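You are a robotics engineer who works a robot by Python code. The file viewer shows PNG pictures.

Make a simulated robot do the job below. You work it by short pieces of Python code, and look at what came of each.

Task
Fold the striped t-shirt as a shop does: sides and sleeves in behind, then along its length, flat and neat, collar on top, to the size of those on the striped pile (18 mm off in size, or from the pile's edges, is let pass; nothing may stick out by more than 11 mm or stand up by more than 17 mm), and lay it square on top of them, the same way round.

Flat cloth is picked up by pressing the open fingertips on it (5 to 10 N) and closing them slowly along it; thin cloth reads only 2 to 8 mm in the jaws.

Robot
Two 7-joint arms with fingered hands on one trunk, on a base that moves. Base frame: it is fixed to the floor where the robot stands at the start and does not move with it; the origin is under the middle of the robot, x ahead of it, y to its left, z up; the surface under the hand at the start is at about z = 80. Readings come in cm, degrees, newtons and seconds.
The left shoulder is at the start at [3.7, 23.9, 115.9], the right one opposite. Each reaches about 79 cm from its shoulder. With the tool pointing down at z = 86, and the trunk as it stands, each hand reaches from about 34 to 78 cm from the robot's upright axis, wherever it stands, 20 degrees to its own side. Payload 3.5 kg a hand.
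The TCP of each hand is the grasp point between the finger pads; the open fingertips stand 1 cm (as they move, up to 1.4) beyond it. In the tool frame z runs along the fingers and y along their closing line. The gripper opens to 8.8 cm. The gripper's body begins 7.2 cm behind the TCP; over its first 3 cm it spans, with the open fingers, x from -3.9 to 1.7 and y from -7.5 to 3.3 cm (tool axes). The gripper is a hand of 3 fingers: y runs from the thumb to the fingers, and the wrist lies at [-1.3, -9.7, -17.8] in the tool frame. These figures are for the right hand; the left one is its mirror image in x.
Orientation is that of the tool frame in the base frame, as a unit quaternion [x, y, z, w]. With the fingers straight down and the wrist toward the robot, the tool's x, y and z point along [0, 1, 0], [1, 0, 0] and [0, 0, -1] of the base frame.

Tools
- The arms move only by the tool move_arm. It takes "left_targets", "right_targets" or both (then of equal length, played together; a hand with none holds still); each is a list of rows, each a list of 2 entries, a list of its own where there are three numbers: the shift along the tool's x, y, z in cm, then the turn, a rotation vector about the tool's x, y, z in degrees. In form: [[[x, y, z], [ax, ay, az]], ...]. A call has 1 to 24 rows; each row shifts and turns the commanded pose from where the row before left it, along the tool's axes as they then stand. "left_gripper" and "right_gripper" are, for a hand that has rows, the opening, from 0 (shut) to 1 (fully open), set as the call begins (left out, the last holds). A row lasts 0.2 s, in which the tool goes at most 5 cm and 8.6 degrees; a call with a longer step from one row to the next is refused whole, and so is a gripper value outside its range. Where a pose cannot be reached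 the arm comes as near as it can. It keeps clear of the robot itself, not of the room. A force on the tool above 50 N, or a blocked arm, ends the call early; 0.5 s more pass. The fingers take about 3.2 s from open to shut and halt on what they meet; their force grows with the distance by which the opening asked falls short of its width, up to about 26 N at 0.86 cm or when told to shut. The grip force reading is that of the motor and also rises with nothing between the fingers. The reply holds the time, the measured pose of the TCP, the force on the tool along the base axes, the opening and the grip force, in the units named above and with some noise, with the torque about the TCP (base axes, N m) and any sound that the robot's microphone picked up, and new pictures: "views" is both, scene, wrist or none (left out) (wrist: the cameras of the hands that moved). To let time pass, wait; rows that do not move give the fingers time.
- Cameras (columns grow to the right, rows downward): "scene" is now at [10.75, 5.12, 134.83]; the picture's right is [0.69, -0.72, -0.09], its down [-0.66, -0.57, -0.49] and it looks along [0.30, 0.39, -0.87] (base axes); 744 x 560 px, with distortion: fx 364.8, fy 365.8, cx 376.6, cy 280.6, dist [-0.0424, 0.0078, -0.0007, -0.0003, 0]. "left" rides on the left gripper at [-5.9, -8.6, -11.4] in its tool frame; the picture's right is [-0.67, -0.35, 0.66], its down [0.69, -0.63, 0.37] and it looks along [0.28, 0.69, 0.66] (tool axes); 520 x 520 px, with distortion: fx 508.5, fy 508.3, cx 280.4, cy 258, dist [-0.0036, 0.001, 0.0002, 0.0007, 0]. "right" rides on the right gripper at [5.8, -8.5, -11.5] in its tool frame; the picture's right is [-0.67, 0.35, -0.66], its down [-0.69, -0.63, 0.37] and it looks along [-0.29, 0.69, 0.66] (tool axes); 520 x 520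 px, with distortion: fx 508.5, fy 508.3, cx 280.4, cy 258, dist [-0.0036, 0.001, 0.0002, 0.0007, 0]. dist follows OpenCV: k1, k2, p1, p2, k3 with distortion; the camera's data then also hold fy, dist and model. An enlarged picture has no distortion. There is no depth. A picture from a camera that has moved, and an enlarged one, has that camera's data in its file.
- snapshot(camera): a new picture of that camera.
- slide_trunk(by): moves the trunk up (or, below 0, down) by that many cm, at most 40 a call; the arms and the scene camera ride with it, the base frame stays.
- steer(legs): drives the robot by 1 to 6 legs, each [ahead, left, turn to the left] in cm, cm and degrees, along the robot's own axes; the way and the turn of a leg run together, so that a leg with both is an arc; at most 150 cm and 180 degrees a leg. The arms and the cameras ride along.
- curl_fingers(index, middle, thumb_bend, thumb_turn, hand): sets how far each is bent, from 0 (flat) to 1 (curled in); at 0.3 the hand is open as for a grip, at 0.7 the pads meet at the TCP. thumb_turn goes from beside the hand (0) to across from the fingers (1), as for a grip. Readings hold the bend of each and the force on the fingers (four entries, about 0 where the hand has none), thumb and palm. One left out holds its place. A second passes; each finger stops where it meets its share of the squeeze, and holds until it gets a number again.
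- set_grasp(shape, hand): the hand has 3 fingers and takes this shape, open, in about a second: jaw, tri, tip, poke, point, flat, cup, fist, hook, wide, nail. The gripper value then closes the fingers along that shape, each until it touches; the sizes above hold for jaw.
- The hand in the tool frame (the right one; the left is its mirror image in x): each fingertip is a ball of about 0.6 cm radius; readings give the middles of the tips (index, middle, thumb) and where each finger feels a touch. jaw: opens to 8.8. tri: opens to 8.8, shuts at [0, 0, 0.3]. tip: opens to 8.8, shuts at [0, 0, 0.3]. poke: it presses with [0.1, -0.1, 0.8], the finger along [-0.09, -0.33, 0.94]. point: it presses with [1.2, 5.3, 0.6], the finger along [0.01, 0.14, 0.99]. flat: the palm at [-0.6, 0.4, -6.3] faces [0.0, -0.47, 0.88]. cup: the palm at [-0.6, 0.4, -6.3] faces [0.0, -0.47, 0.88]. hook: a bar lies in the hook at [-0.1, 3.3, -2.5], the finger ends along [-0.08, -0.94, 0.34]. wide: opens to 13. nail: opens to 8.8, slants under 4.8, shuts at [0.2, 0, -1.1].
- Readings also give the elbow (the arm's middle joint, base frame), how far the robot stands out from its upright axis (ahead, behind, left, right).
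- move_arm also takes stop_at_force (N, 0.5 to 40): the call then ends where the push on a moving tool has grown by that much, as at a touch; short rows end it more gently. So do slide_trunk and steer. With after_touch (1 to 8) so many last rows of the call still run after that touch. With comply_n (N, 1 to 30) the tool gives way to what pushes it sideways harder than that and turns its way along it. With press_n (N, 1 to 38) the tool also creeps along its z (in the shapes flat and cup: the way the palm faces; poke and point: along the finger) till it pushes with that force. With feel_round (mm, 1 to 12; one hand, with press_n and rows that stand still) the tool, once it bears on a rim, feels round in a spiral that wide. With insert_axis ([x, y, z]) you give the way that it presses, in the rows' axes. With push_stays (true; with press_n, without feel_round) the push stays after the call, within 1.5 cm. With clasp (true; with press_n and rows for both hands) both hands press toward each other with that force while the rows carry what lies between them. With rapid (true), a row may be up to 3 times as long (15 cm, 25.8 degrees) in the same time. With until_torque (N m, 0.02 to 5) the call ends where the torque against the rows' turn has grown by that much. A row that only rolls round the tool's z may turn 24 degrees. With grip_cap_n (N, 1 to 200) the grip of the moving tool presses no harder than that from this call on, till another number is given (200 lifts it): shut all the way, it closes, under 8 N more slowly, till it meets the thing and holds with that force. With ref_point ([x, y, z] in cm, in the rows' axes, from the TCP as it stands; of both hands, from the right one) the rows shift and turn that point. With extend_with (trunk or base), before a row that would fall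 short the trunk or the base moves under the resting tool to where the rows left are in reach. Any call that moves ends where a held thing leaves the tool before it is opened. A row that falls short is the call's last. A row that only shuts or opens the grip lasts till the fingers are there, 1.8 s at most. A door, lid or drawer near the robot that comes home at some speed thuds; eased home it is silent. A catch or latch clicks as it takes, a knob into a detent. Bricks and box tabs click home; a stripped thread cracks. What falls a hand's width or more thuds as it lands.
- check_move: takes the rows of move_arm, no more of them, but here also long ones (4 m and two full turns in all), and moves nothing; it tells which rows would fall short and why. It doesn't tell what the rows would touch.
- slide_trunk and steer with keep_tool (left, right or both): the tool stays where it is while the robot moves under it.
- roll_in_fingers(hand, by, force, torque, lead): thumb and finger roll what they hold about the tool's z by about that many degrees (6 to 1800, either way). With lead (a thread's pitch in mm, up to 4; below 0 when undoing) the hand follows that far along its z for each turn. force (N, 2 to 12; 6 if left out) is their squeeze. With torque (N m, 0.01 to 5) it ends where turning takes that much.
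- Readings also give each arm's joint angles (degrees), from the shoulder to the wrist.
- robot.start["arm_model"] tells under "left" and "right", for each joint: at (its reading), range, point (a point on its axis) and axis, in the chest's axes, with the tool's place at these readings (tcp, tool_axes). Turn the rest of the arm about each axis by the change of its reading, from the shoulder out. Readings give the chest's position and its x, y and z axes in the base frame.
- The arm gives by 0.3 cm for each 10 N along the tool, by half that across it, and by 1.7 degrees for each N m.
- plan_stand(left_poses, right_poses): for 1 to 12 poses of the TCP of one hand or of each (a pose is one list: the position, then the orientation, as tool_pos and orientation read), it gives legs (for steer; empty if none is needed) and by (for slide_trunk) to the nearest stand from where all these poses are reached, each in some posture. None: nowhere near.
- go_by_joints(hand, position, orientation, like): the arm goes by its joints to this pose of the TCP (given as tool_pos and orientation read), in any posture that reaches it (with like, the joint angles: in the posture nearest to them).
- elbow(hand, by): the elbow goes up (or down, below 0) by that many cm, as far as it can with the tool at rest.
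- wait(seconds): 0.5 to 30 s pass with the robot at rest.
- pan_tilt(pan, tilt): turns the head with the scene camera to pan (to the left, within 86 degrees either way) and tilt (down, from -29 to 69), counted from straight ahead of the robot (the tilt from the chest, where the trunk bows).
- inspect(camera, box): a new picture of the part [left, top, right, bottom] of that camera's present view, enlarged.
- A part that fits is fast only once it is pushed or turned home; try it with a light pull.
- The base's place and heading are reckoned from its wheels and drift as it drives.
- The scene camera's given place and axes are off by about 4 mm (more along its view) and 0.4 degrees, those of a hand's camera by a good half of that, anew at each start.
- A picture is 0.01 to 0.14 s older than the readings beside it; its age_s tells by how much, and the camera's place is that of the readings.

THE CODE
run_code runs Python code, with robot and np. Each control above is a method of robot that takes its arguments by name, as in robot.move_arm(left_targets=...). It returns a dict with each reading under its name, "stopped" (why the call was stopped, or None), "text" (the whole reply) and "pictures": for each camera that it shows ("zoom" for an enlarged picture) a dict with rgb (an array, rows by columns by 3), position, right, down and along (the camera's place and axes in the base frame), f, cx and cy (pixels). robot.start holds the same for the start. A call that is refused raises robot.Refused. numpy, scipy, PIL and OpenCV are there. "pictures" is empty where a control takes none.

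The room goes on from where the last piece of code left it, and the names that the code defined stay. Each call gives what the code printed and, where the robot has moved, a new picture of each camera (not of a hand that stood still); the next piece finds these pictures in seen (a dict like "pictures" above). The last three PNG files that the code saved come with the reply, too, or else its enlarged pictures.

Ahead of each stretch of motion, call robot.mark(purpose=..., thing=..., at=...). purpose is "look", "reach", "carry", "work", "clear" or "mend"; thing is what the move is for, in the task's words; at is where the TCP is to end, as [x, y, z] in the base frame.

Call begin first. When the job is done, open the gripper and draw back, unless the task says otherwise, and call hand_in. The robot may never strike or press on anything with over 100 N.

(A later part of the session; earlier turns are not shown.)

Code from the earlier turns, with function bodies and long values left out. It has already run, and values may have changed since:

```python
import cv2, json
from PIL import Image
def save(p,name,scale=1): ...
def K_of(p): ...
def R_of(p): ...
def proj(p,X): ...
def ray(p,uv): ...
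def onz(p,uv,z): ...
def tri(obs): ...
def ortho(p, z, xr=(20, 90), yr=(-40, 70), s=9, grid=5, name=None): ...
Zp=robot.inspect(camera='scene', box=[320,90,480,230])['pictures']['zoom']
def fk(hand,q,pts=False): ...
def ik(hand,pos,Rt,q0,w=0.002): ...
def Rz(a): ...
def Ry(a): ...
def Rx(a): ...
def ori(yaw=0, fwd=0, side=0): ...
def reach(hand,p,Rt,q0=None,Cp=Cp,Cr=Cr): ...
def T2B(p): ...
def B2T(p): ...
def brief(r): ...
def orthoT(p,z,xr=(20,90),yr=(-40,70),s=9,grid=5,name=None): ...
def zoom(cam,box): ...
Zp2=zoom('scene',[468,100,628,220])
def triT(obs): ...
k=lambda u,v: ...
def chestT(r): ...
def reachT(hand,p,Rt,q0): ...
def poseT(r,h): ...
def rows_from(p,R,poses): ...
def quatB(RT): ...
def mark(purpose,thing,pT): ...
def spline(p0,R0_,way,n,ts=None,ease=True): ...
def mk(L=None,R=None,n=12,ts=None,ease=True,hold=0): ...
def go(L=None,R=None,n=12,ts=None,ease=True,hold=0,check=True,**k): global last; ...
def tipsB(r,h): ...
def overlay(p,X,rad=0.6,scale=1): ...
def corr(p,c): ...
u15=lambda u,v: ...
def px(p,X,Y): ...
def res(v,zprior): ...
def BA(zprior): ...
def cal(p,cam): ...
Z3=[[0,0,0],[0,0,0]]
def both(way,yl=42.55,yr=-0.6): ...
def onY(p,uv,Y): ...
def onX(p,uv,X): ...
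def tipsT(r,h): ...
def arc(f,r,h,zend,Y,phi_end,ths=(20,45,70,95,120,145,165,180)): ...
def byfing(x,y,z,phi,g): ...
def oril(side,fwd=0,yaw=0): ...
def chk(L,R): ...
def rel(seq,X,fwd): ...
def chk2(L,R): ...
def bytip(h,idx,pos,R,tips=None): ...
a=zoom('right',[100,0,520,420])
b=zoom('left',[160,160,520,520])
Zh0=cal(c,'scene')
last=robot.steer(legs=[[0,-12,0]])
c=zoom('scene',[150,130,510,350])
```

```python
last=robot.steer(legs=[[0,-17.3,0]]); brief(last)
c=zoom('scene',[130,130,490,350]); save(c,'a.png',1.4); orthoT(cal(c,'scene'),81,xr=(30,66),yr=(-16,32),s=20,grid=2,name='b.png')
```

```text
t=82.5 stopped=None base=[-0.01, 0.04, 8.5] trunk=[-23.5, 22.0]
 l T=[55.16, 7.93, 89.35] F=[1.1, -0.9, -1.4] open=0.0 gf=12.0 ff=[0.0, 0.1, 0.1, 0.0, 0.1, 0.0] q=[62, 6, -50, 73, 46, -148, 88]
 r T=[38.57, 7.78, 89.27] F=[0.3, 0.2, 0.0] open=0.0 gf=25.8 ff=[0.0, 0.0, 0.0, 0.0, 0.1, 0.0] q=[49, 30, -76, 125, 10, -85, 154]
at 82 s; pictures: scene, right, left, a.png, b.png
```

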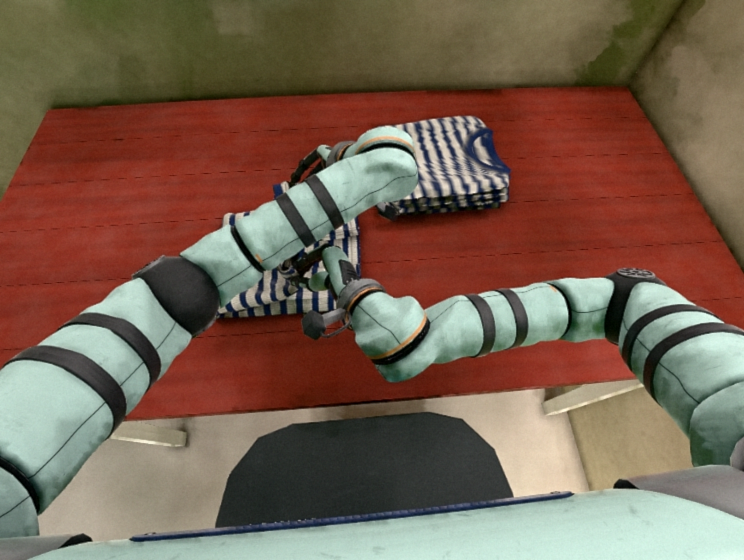

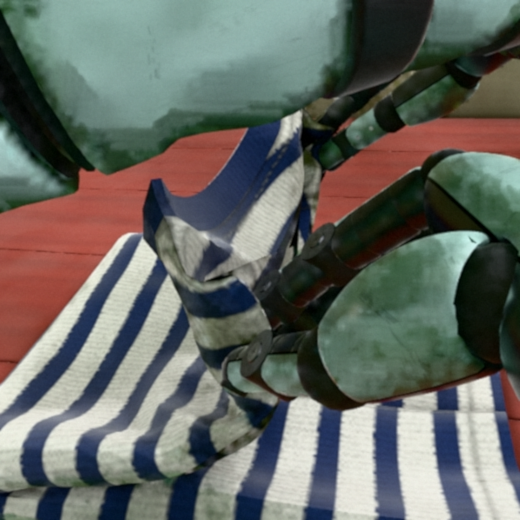

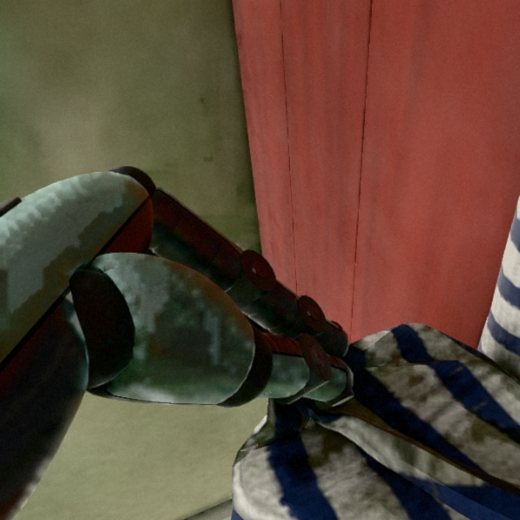

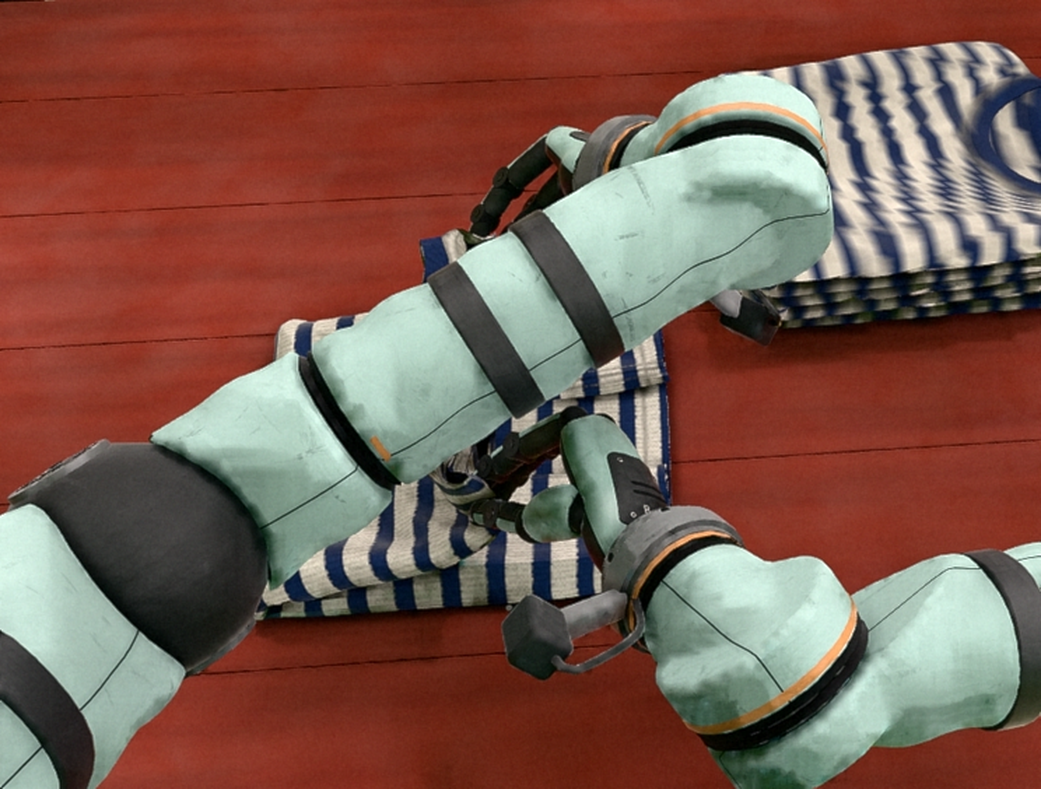

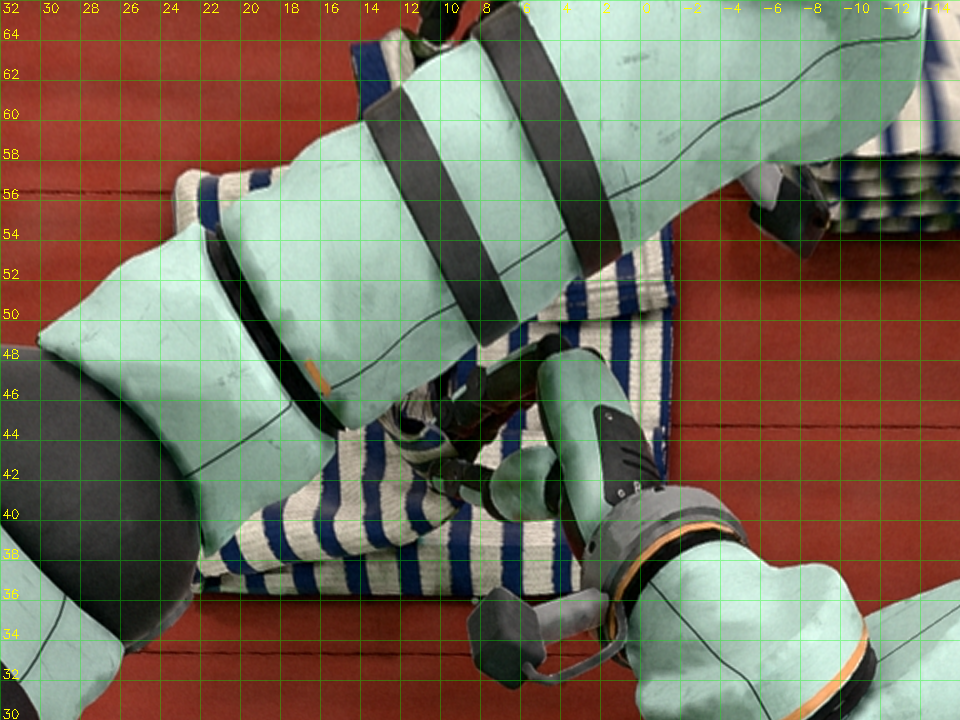

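```python
go(L=[((55.3,5.6,87),oril(57,-3)),((55.5,3.9,84.2),oril(62,-3))],R=[((38.3,5.6,87),oril(57,14)),((38.1,3.9,84.2),oril(62,14))],n=7,views='wrist')
c=zoom('scene',[180,150,420,350]); save(c,'a.png',1.4); orthoT(cal(c,'scene'),82,xr=(30,66),yr=(-16,32),s=20,grid=2,name='b.png')
```

```text
t=84.4 stopped=None base=[-0.01, 0.04, 8.5] trunk=[-23.5, 22.0]
 l T=[55.5, 3.87, 84.2] F=[1.4, 0.7, 0.4] open=0.0 gf=11.7 ff=[0.0, 0.1, 0.1, 0.0, 0.0, 0.0] q=[74, -9, -71, 36, 49, -130, 87]
 r T=[38.08, 3.9, 84.19] F=[-0.7, -0.4, 1.8] open=0.0 gf=25.8 ff=[0.0, 0.0, 0.0, 0.0, 0.0, 0.0] q=[29, 35, -70, 120, -18, -56, 154]
at 85 s; pictures: scene, right, left, a.png, b.png
```

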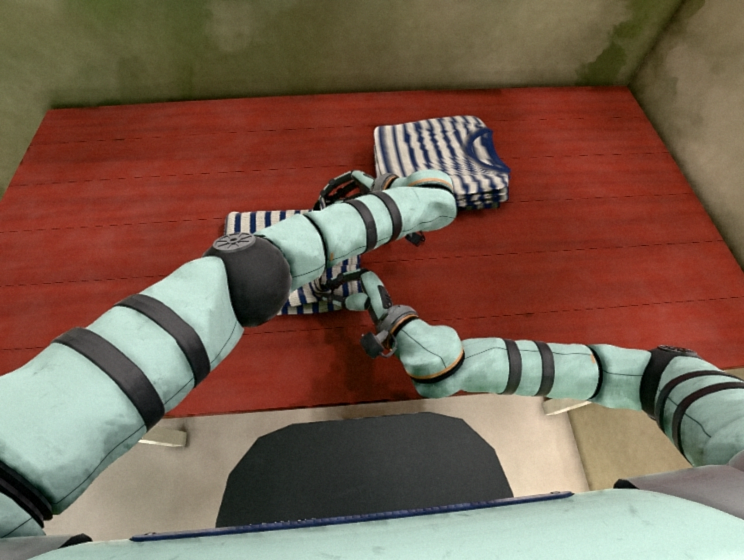

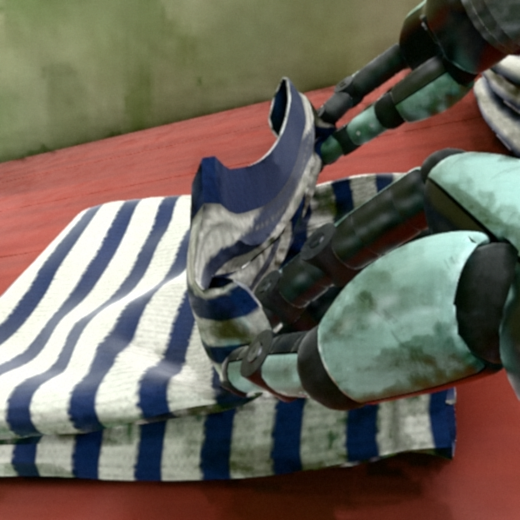

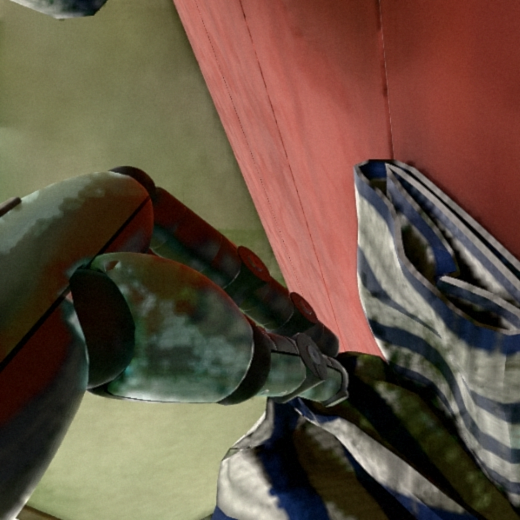

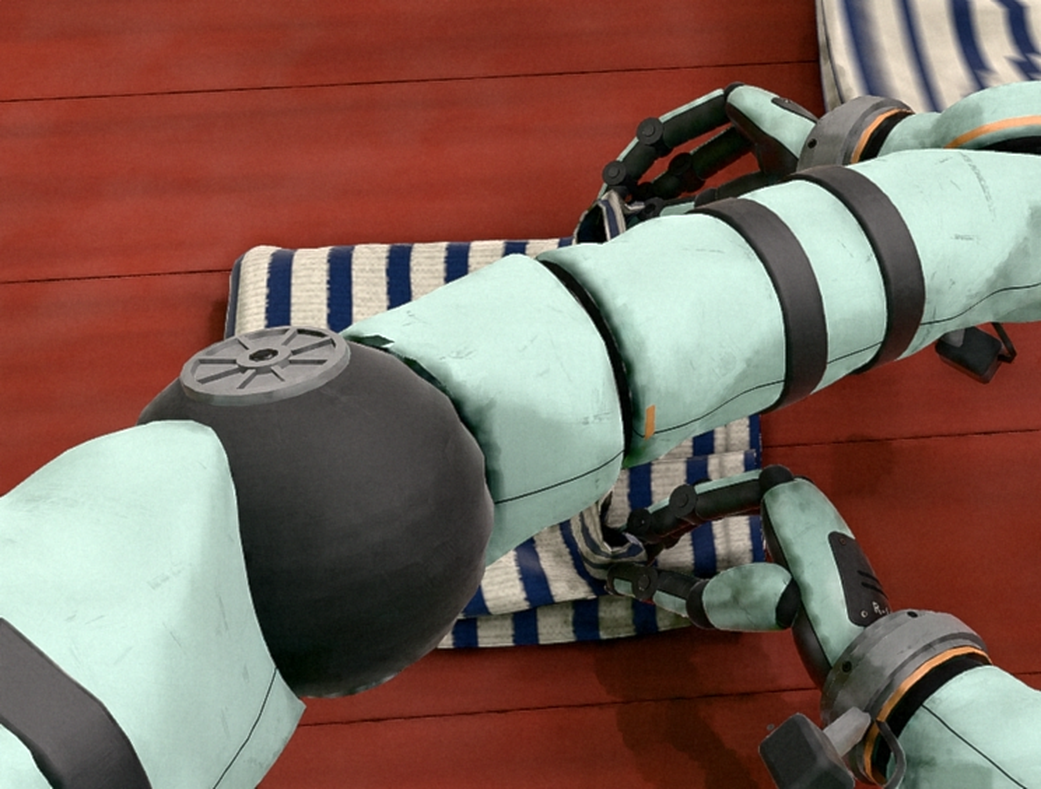

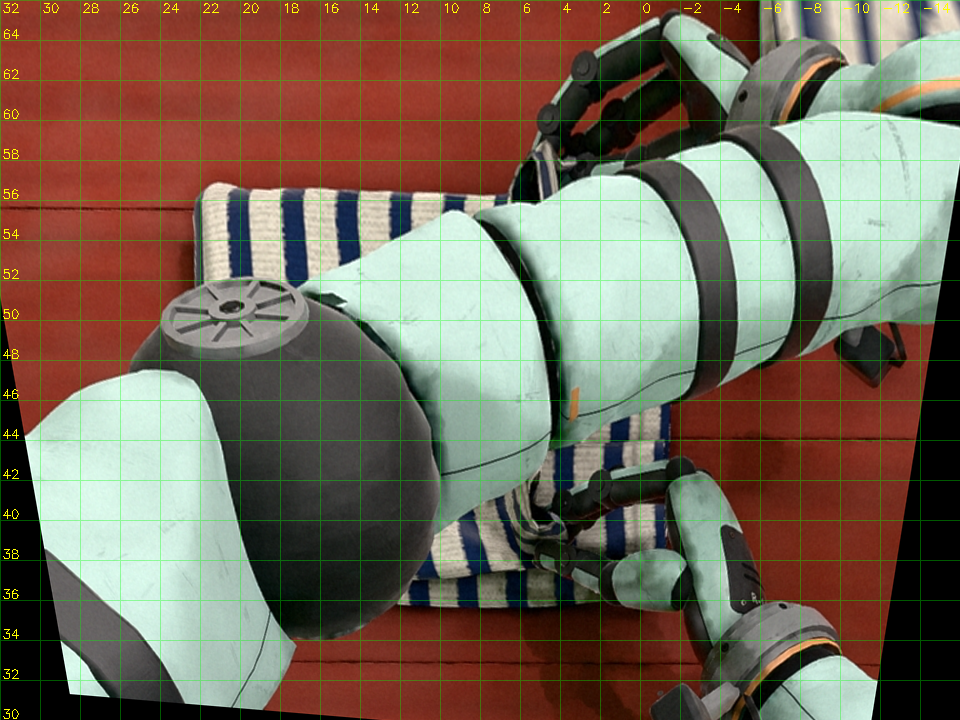

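```python
Rc=cal(last['pictures']['right'],'right'); Sc=cal(c,'scene')
a=zoom('right',[0,40,460,500]); save(a,'a.png',1.9); aR=cal(a,'right')
print('far tip'); triT([(Rc,(284,78)),(Sc,(612/1.4,193/1.4))])
print('far crest corner'); triT([(Rc,(88,208)),(Sc,(252/1.4,247/1.4))])
print('near tip on X=41',onX(Rc,[(210,158)],41.0).round(2))
print('stripes on top run near edge', onX(Rc,[(18,433),(84,428),(155,415),(230,400)],37.3).round(2))
print('stripes bottom near edge', onX(Rc,[(24,455),(87,455),(151,450),(218,445),(288,440),(362,435),(444,420)],36.4).round(2))
print(tipsT(last,'left').round(2),tipsT(last,'right').round(2))
```

```text
far tip
[52.41  4.17 89.33] [[4.1, -1.7], [-3.6, 1.1]]
far crest corner
[55.72 20.95 83.34] [[-0.1, 0.1], [0.1, -0.2]]
near tip on X=41 [[41.    4.67 89.49]]
stripes on top run near edge [[37.3  14.   81.87]
 [37.3  11.02 82.  ]
 [37.3   7.97 82.47]
 [37.3   5.11 82.97]]
stripes bottom near edge [[36.4  13.12 81.77]
 [36.4  10.52 81.69]
 [36.4   7.98 81.86]
 [36.4   5.57 82.02]
 [36.4   3.29 82.15]
 [36.4   1.09 82.27]
 [36.4  -1.16 82.75]]
[[55.81  3.9  83.44]
 [55.44  4.59 84.89]
 [54.88  4.16 83.88]] [[38.63  4.4  84.63]
 [38.64  3.87 83.2 ]
 [37.41  4.41 83.87]]
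at 85 s; pictures: a.png
```

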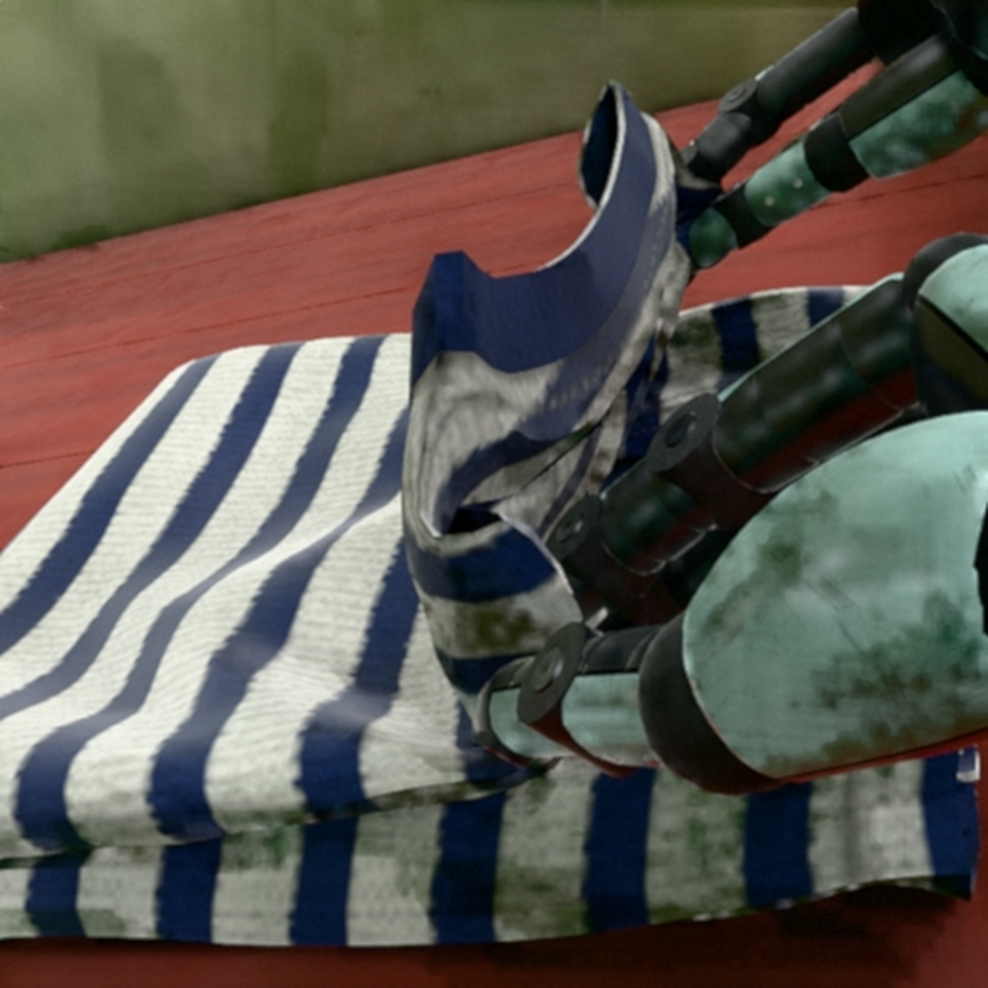

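```python
go(L=[((55.5,2.0,84.2),oril(62,-3))],R=[((38.1,3.0,84.2),oril(62,14))],n=3)
c0=zoom('scene',[180,150,420,350]); orthoT(cal(c0,'scene'),82.5,xr=(30,66),yr=(-16,32),s=20,grid=2,name='b.png')
wl=[((55.7,-0.6,85.3),oril(56,-3)),((55.8,-2.8,87.5),oril(44,0)),((55.8,-4.5,91),oril(28,3))]
wr=[((38.0,0.0,85.3),oril(58,14)),((37.9,-3.5,87.2),oril(48,12)),((38.5,-7,90),oril(32,8))]
print(robot.check_move(**mk(wl,wr,9))['text'])
```

```text
t=86.1 stopped=None base=[-0.01, 0.04, 8.5] trunk=[-23.5, 22.0]
 l T=[55.47, 2.3, 84.2] F=[0.8, 0.3, 0.4] open=0.0 gf=11.6 ff=[0.0, 0.0, 0.0, 0.0, 0.0, 0.0] q=[77, -14, -73, 26, 48, -123, 84]
 r T=[38.07, 3.01, 84.23] F=[-0.7, 0.1, 0.0] open=0.0 gf=25.7 ff=[0.1, 0.1, 0.0, 0.0, 0.0, 0.0] q=[25, 35, -66, 121, -19, -53, 149]

left hand would fall short: row 1, 2 (row 1: the arm would meet the robot's body; short by 1.4 cm and 2.0 degrees; another posture of the arm reaches the last pose; with extend_with the robot looks for a place from which the rows are in reach)
left fingertips at the last pose, as now bent (base frame): [[56.3, 3.6, 90.5], [55.8, 4.9, 91.2], [55.3, 3.9, 90.7]]
right fingertips at the last pose, as now bent (base frame): [[39.6, -0.4, 90.1], [39.7, -1.7, 89.2], [38.4, -1.0, 89.6]]
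at 86 s; pictures: scene, right, left, b.png
```

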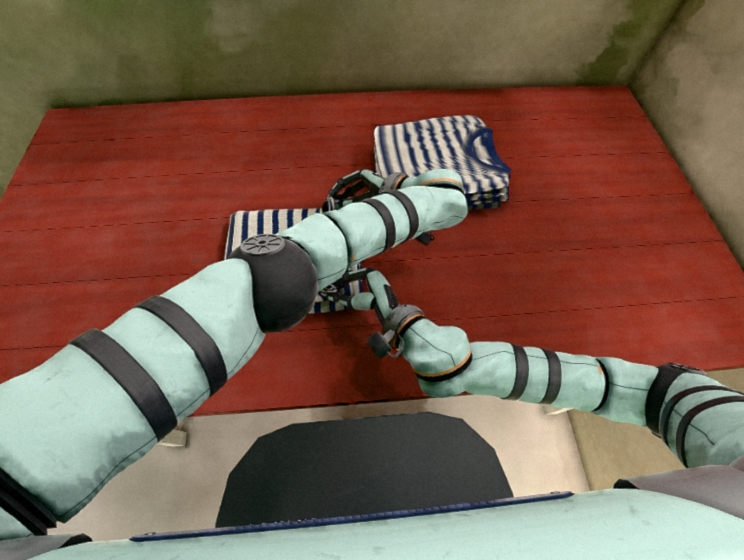

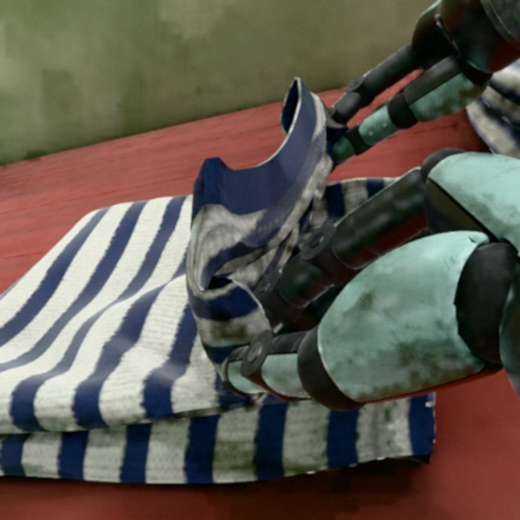

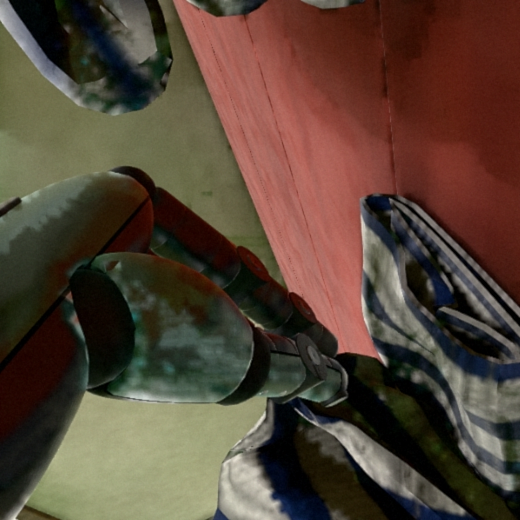

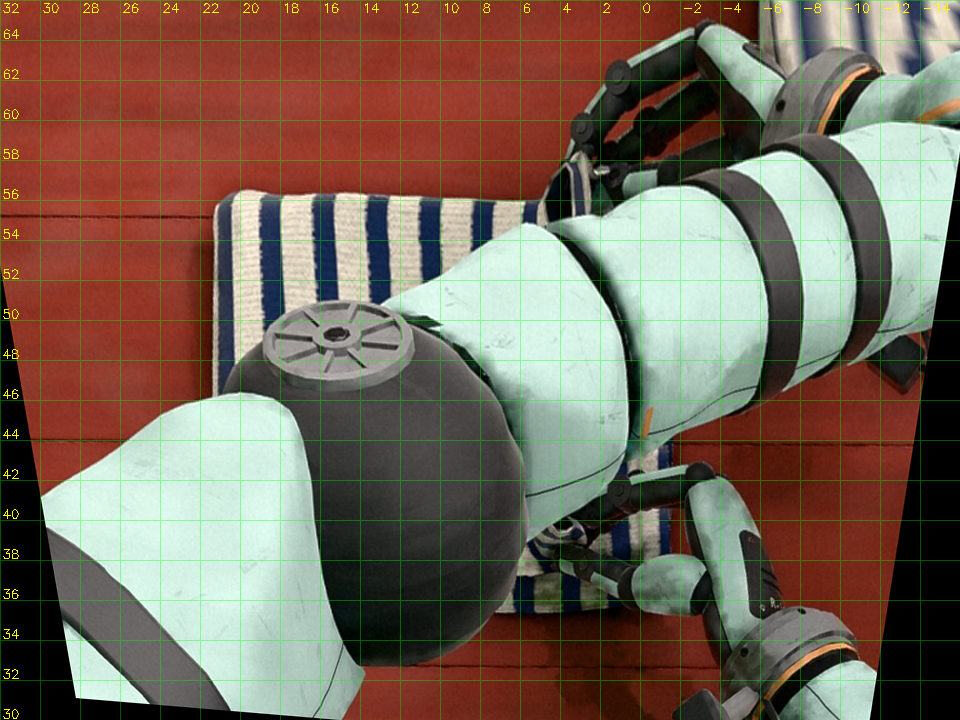

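```python
mark('clear','folded striped t-shirt',(55.8,-4,91))
last=robot.move_arm(left_targets=[Z3]*3,right_targets=[Z3]*3,left_gripper=0.27,right_gripper=0.27,views='wrist'); brief(last)
wl=[((55.8,0.6,84.8),oril(52,-2)),((56.0,-1.8,86.3),oril(42,0)),((56.2,-4.0,88.5),oril(32,3)),((55.8,-4.5,92),oril(22,5))]
wr=[((38.0,0.6,84.9),oril(58,14)),((37.9,-2.2,86.2),oril(52,13)),((37.9,-5,87.8),oril(44,11)),((38.5,-8,90.5),oril(32,8))]
print(robot.check_move(**mk(wl,wr,10,ts=[1,2,3,4]))['text'])
```

```text
t=87.5 stopped=None base=[-0.01, 0.04, 8.5] trunk=[-23.5, 22.0]
 l T=[55.47, 2.29, 84.21] F=[1.0, 0.2, 0.5] open=2.52 gf=0.1 ff=[0.0, 0.1, 0.0, 0.0, 0.0, 0.0] q=[77, -14, -73, 26, 48, -123, 84]
 r T=[38.07, 3.0, 84.23] F=[-0.8, 0.0, 0.2] open=2.58 gf=0.0 ff=[0.0, 0.1, 0.1, 0.0, 0.0, 0.1] q=[25, 35, -66, 121, -19, -53, 149]

every row is in reach
left fingertips at the last pose, as now bent (base frame): [[57.8, 3.6, 91.7], [57.6, 4.9, 92.2], [54.0, 3.6, 91.7]]
right fingertips at the last pose, as now bent (base frame): [[41.0, -1.5, 90.8], [41.2, -2.6, 90.0], [37.4, -2.2, 90.2]]
at 88 s; pictures: scene, right, left
```

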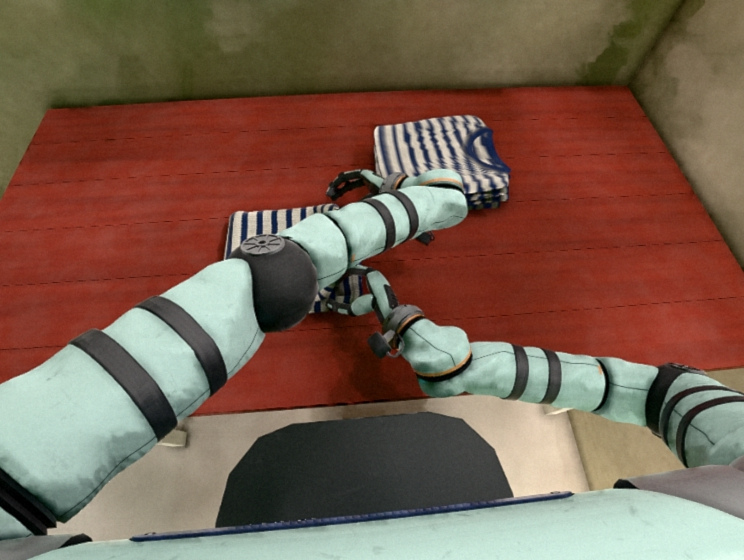

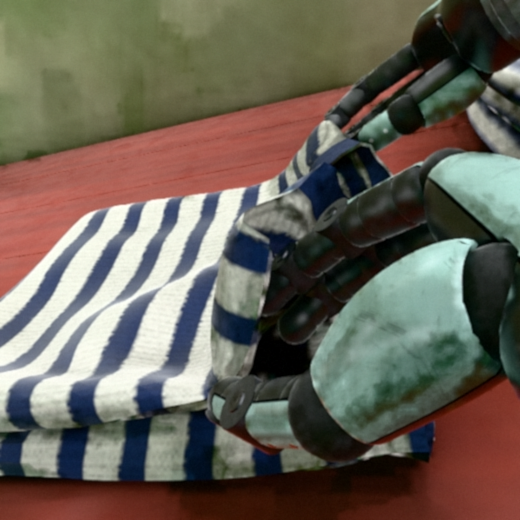

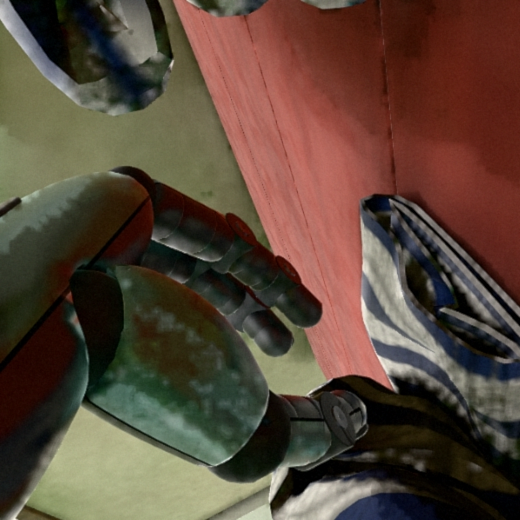

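```python
wl=[((56.2,0.6,84.6),oril(52,-2)),((56.9,-1.8,85.8),oril(42,0)),((57,-4.0,88.2),oril(31,3)),((55,-3,93),oril(14,4))]
wr=[((37.8,0.2,84.4),oril(58,14)),((37.5,-3.2,84.9),oril(52,13)),((37.5,-6,86.6),oril(43,11)),((39,-9,91),oril(28,8))]
go(wl,wr,n=11,ts=[1,2,3,4.2],views='wrist')
c=zoom('scene',[180,150,420,350]); save(c,'a.png',1.4)
```

```text
t=90.7 stopped=None base=[-0.02, 0.04, 8.5] trunk=[-23.5, 22.0]
 l T=[55.05, -3.04, 93.03] F=[1.2, -1.7, -0.7] open=2.52 gf=0.1 ff=[0.0, 0.1, 0.0, 0.0, 0.0, 0.0] q=[84, 18, -70, 83, 73, -117, 112]
 r T=[38.96, -8.99, 91.1] F=[-0.9, 1.7, 0.5] open=2.55 gf=0.1 ff=[0.1, 0.0, 0.0, 0.0, 0.1, 0.0] q=[46, 60, -62, 144, 38, -86, 131]
at 91 s; pictures: scene, right, left, a.png
```

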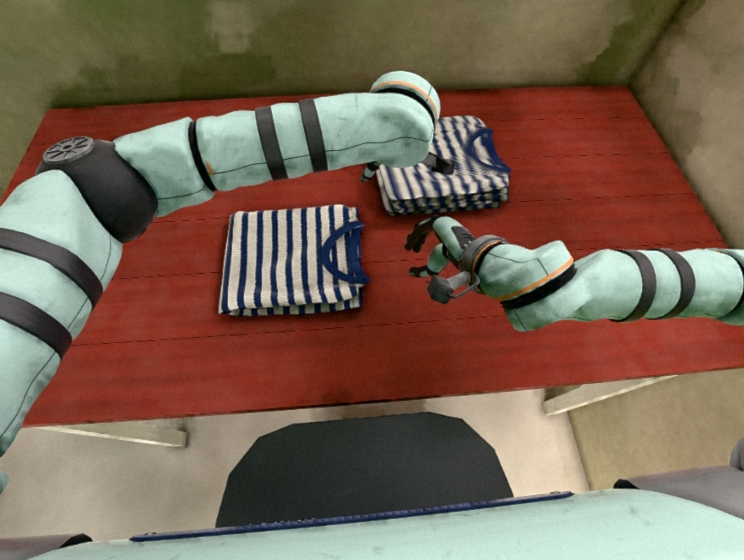

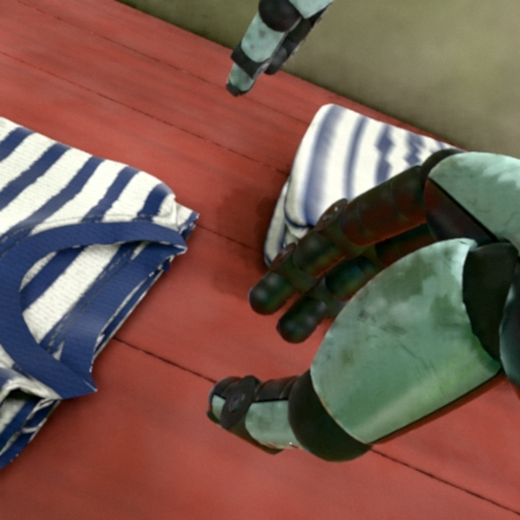

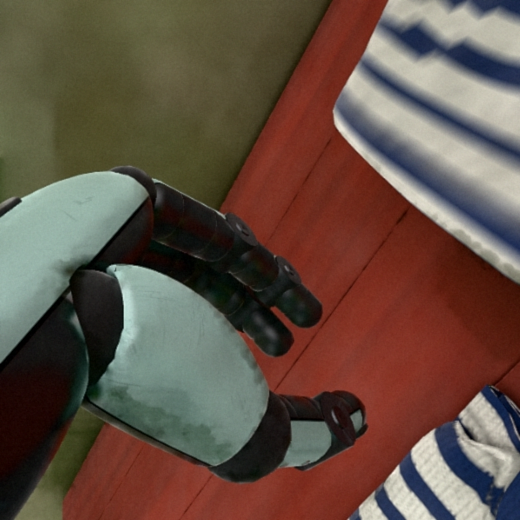

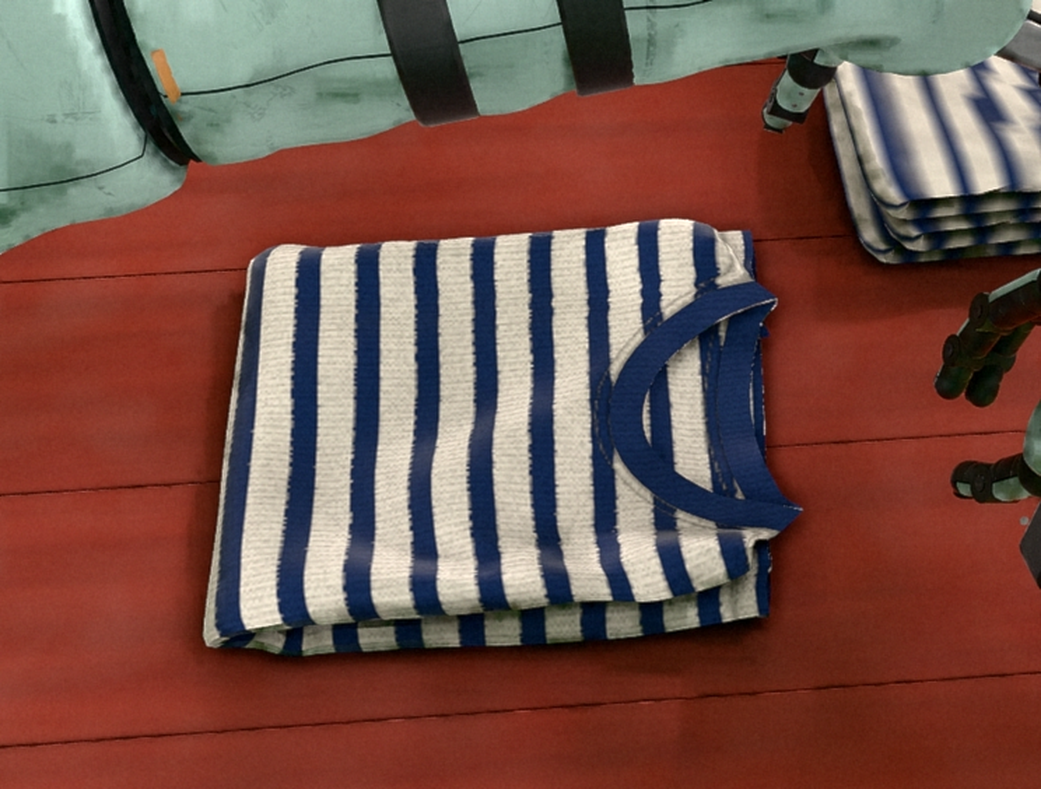

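```python
Zk=cal(c,'scene'); W7={k:cal(v,k) for k,v in last['pictures'].items()}; R7=last
i1=orthoT(Zk,82.5,xr=(32,60),yr=(-8,26),s=26,grid=1); Image.fromarray(i1).save('a.png')
a=zoom('right',[0,100,260,480]); save(a,'b.png',1.8); aR=cal(a,'right'); print(a['rgb'].shape)
k14=lambda u,v:(u/1.4,v/1.4)
print('near tip'); triT([(W7['right'],(97,391)),(Zk,k14(802,509))])
print('far tip'); triT([(W7['right'],(186,248)),(Zk,k14(777,299))])
print('far hem corner'); triT([(W7['right'],(199,214)),(Zk,k14(751,231)),(W7['left'],(489,385))])
i2=orthoT(cal(Zp2,'scene'),85.3,xr=(50,80),yr=(-34,-2),s=28,grid=1); Image.fromarray(i2).save('c.png')
Zpc=cal(Zp,'scene'); Zp2c=cal(Zp2,'scene')
print('pile'); triT([(Zp2c,k(1036,466)),(Zpc,(606,272))]) if callable(k) else None
```

```text
(520, 520, 3)
near tip
[41.23 -3.01 81.47] [[-0.1, 0.1], [-0.0, -0.1]]
far tip
[51.84 -2.73 82.19] [[-0.6, 0.2], [0.3, -0.4]]
far hem corner
[56.49 -1.85 81.4 ] [[-1.0, 0.3], [0.9, -0.2], [-0.7, -0.2]]
pile
[ 59.85 -30.68  85.67] [[-0.2, 0.6], [0.1, -0.6]]
at 91 s; pictures: a.png, b.png, c.png
```

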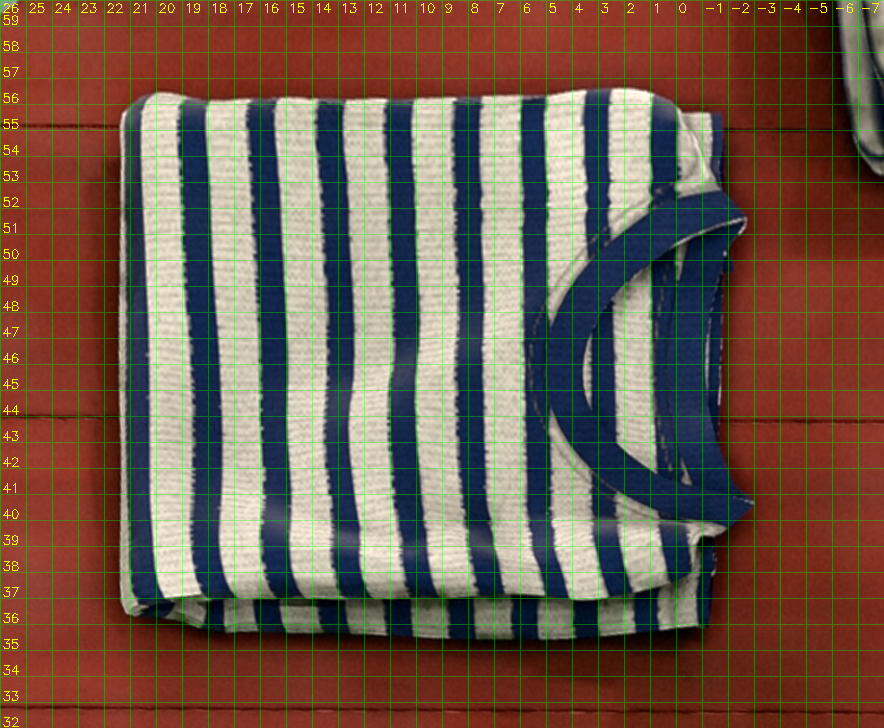

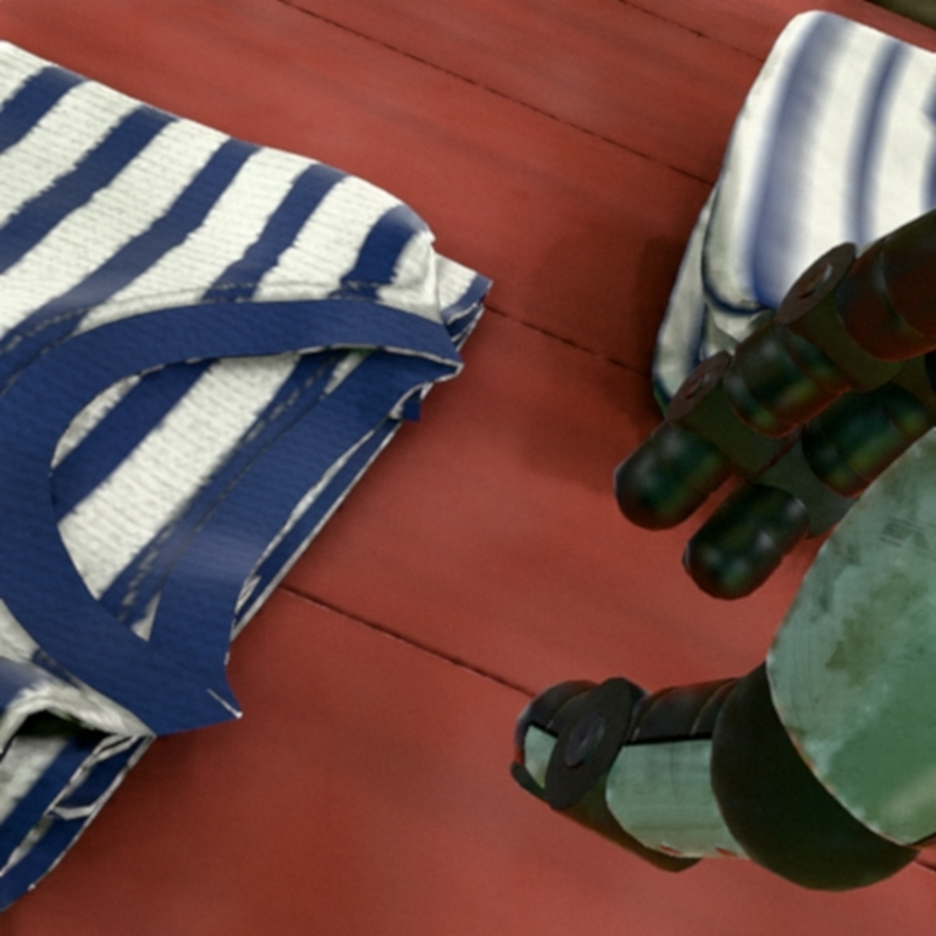

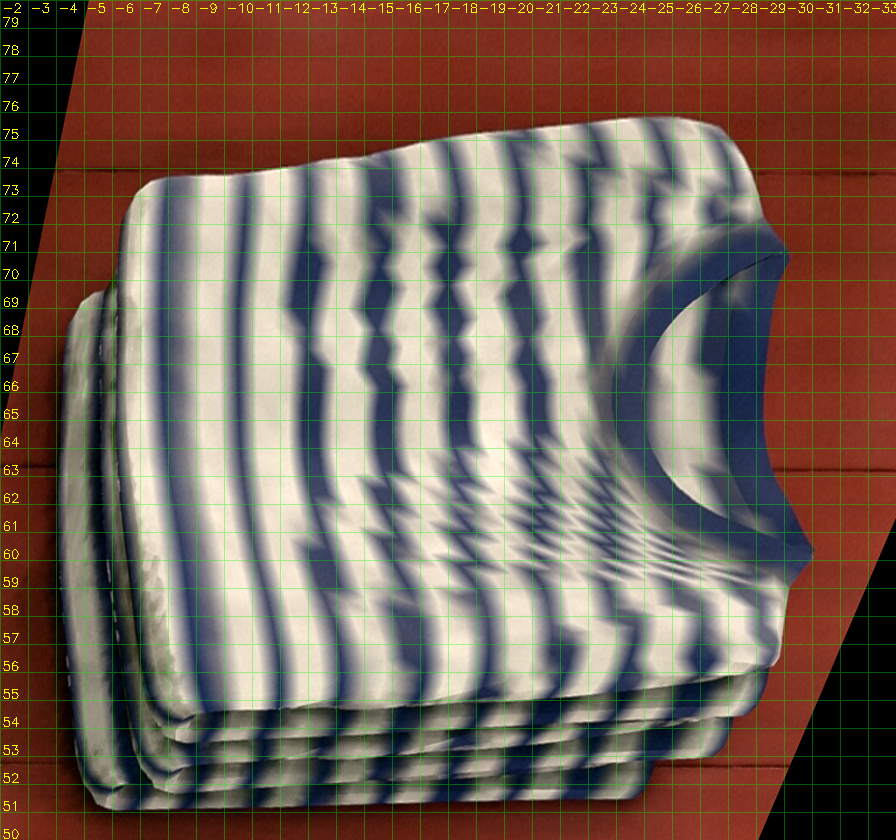

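```python
k15=lambda u,v:(u/1.5,v/1.5)
Zp3=cal(zoom('scene',[365,100,525,220]),'scene'); save(Zp3,'a.png',1.5)
Zl3=cal(zoom('left',[300,0,520,300]),'left'); Zr3=cal(zoom('right',[250,80,470,300]),'right')
Image.fromarray(np.hstack([cv2.resize(Zl3['rgb'].astype(np.uint8),None,fx=1.4,fy=1.4),cv2.resize(Zr3['rgb'].astype(np.uint8),None,fx=1.4,fy=1.4)])).save('b.png')
for n,u2,u1 in [('near tip',(1036,466),(606,272)),('far tip',(870,210),(519,127)),('near shoulder',(1044,573),(598,338)),('near stripe1',(350,658),(183,438)),('bottom corner',(935,720),(576,428)),('collar front',(752,300),(443,192))]:
    print(n,end=' '); triT([(Zp2c,k15(*u2)),(Zpc,u1)])
i1=orthoT(W7['left'],86,xr=(50,80),yr=(-22,-2),s=24,grid=1); i2=orthoT(W7['right'],86,xr=(50,80),yr=(-22,-2),s=24,grid=1); i3=orthoT(Zp3,86,xr=(50,80),yr=(-34,-2),s=24,grid=1)
Image.fromarray(np.hstack([i1,i2,i3])).save('c.png')
```

```text
near tip [ 59.85 -30.68  85.67] [[-0.2, 0.6], [0.1, -0.6]]
far tip [ 70.25 -29.68  85.8 ] [[-0.2, 0.4], [0.1, -0.4]]
near shoulder [ 55.21 -28.45  86.52] [[-0.2, 0.7], [0.1, -0.7]]
near stripe1 [53.66 -8.9  86.46] [[-0.1, -0.1], [0.1, 0.1]]
bottom corner [ 54.47 -28.22  81.35] [[-0.2, 1.2], [-0.0, -1.0]]
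collar front [ 66.32 -24.45  86.11] [[-0.3, 1.6], [-0.0, -1.5]]
at 91 s; pictures: a.png, b.png, c.png
```

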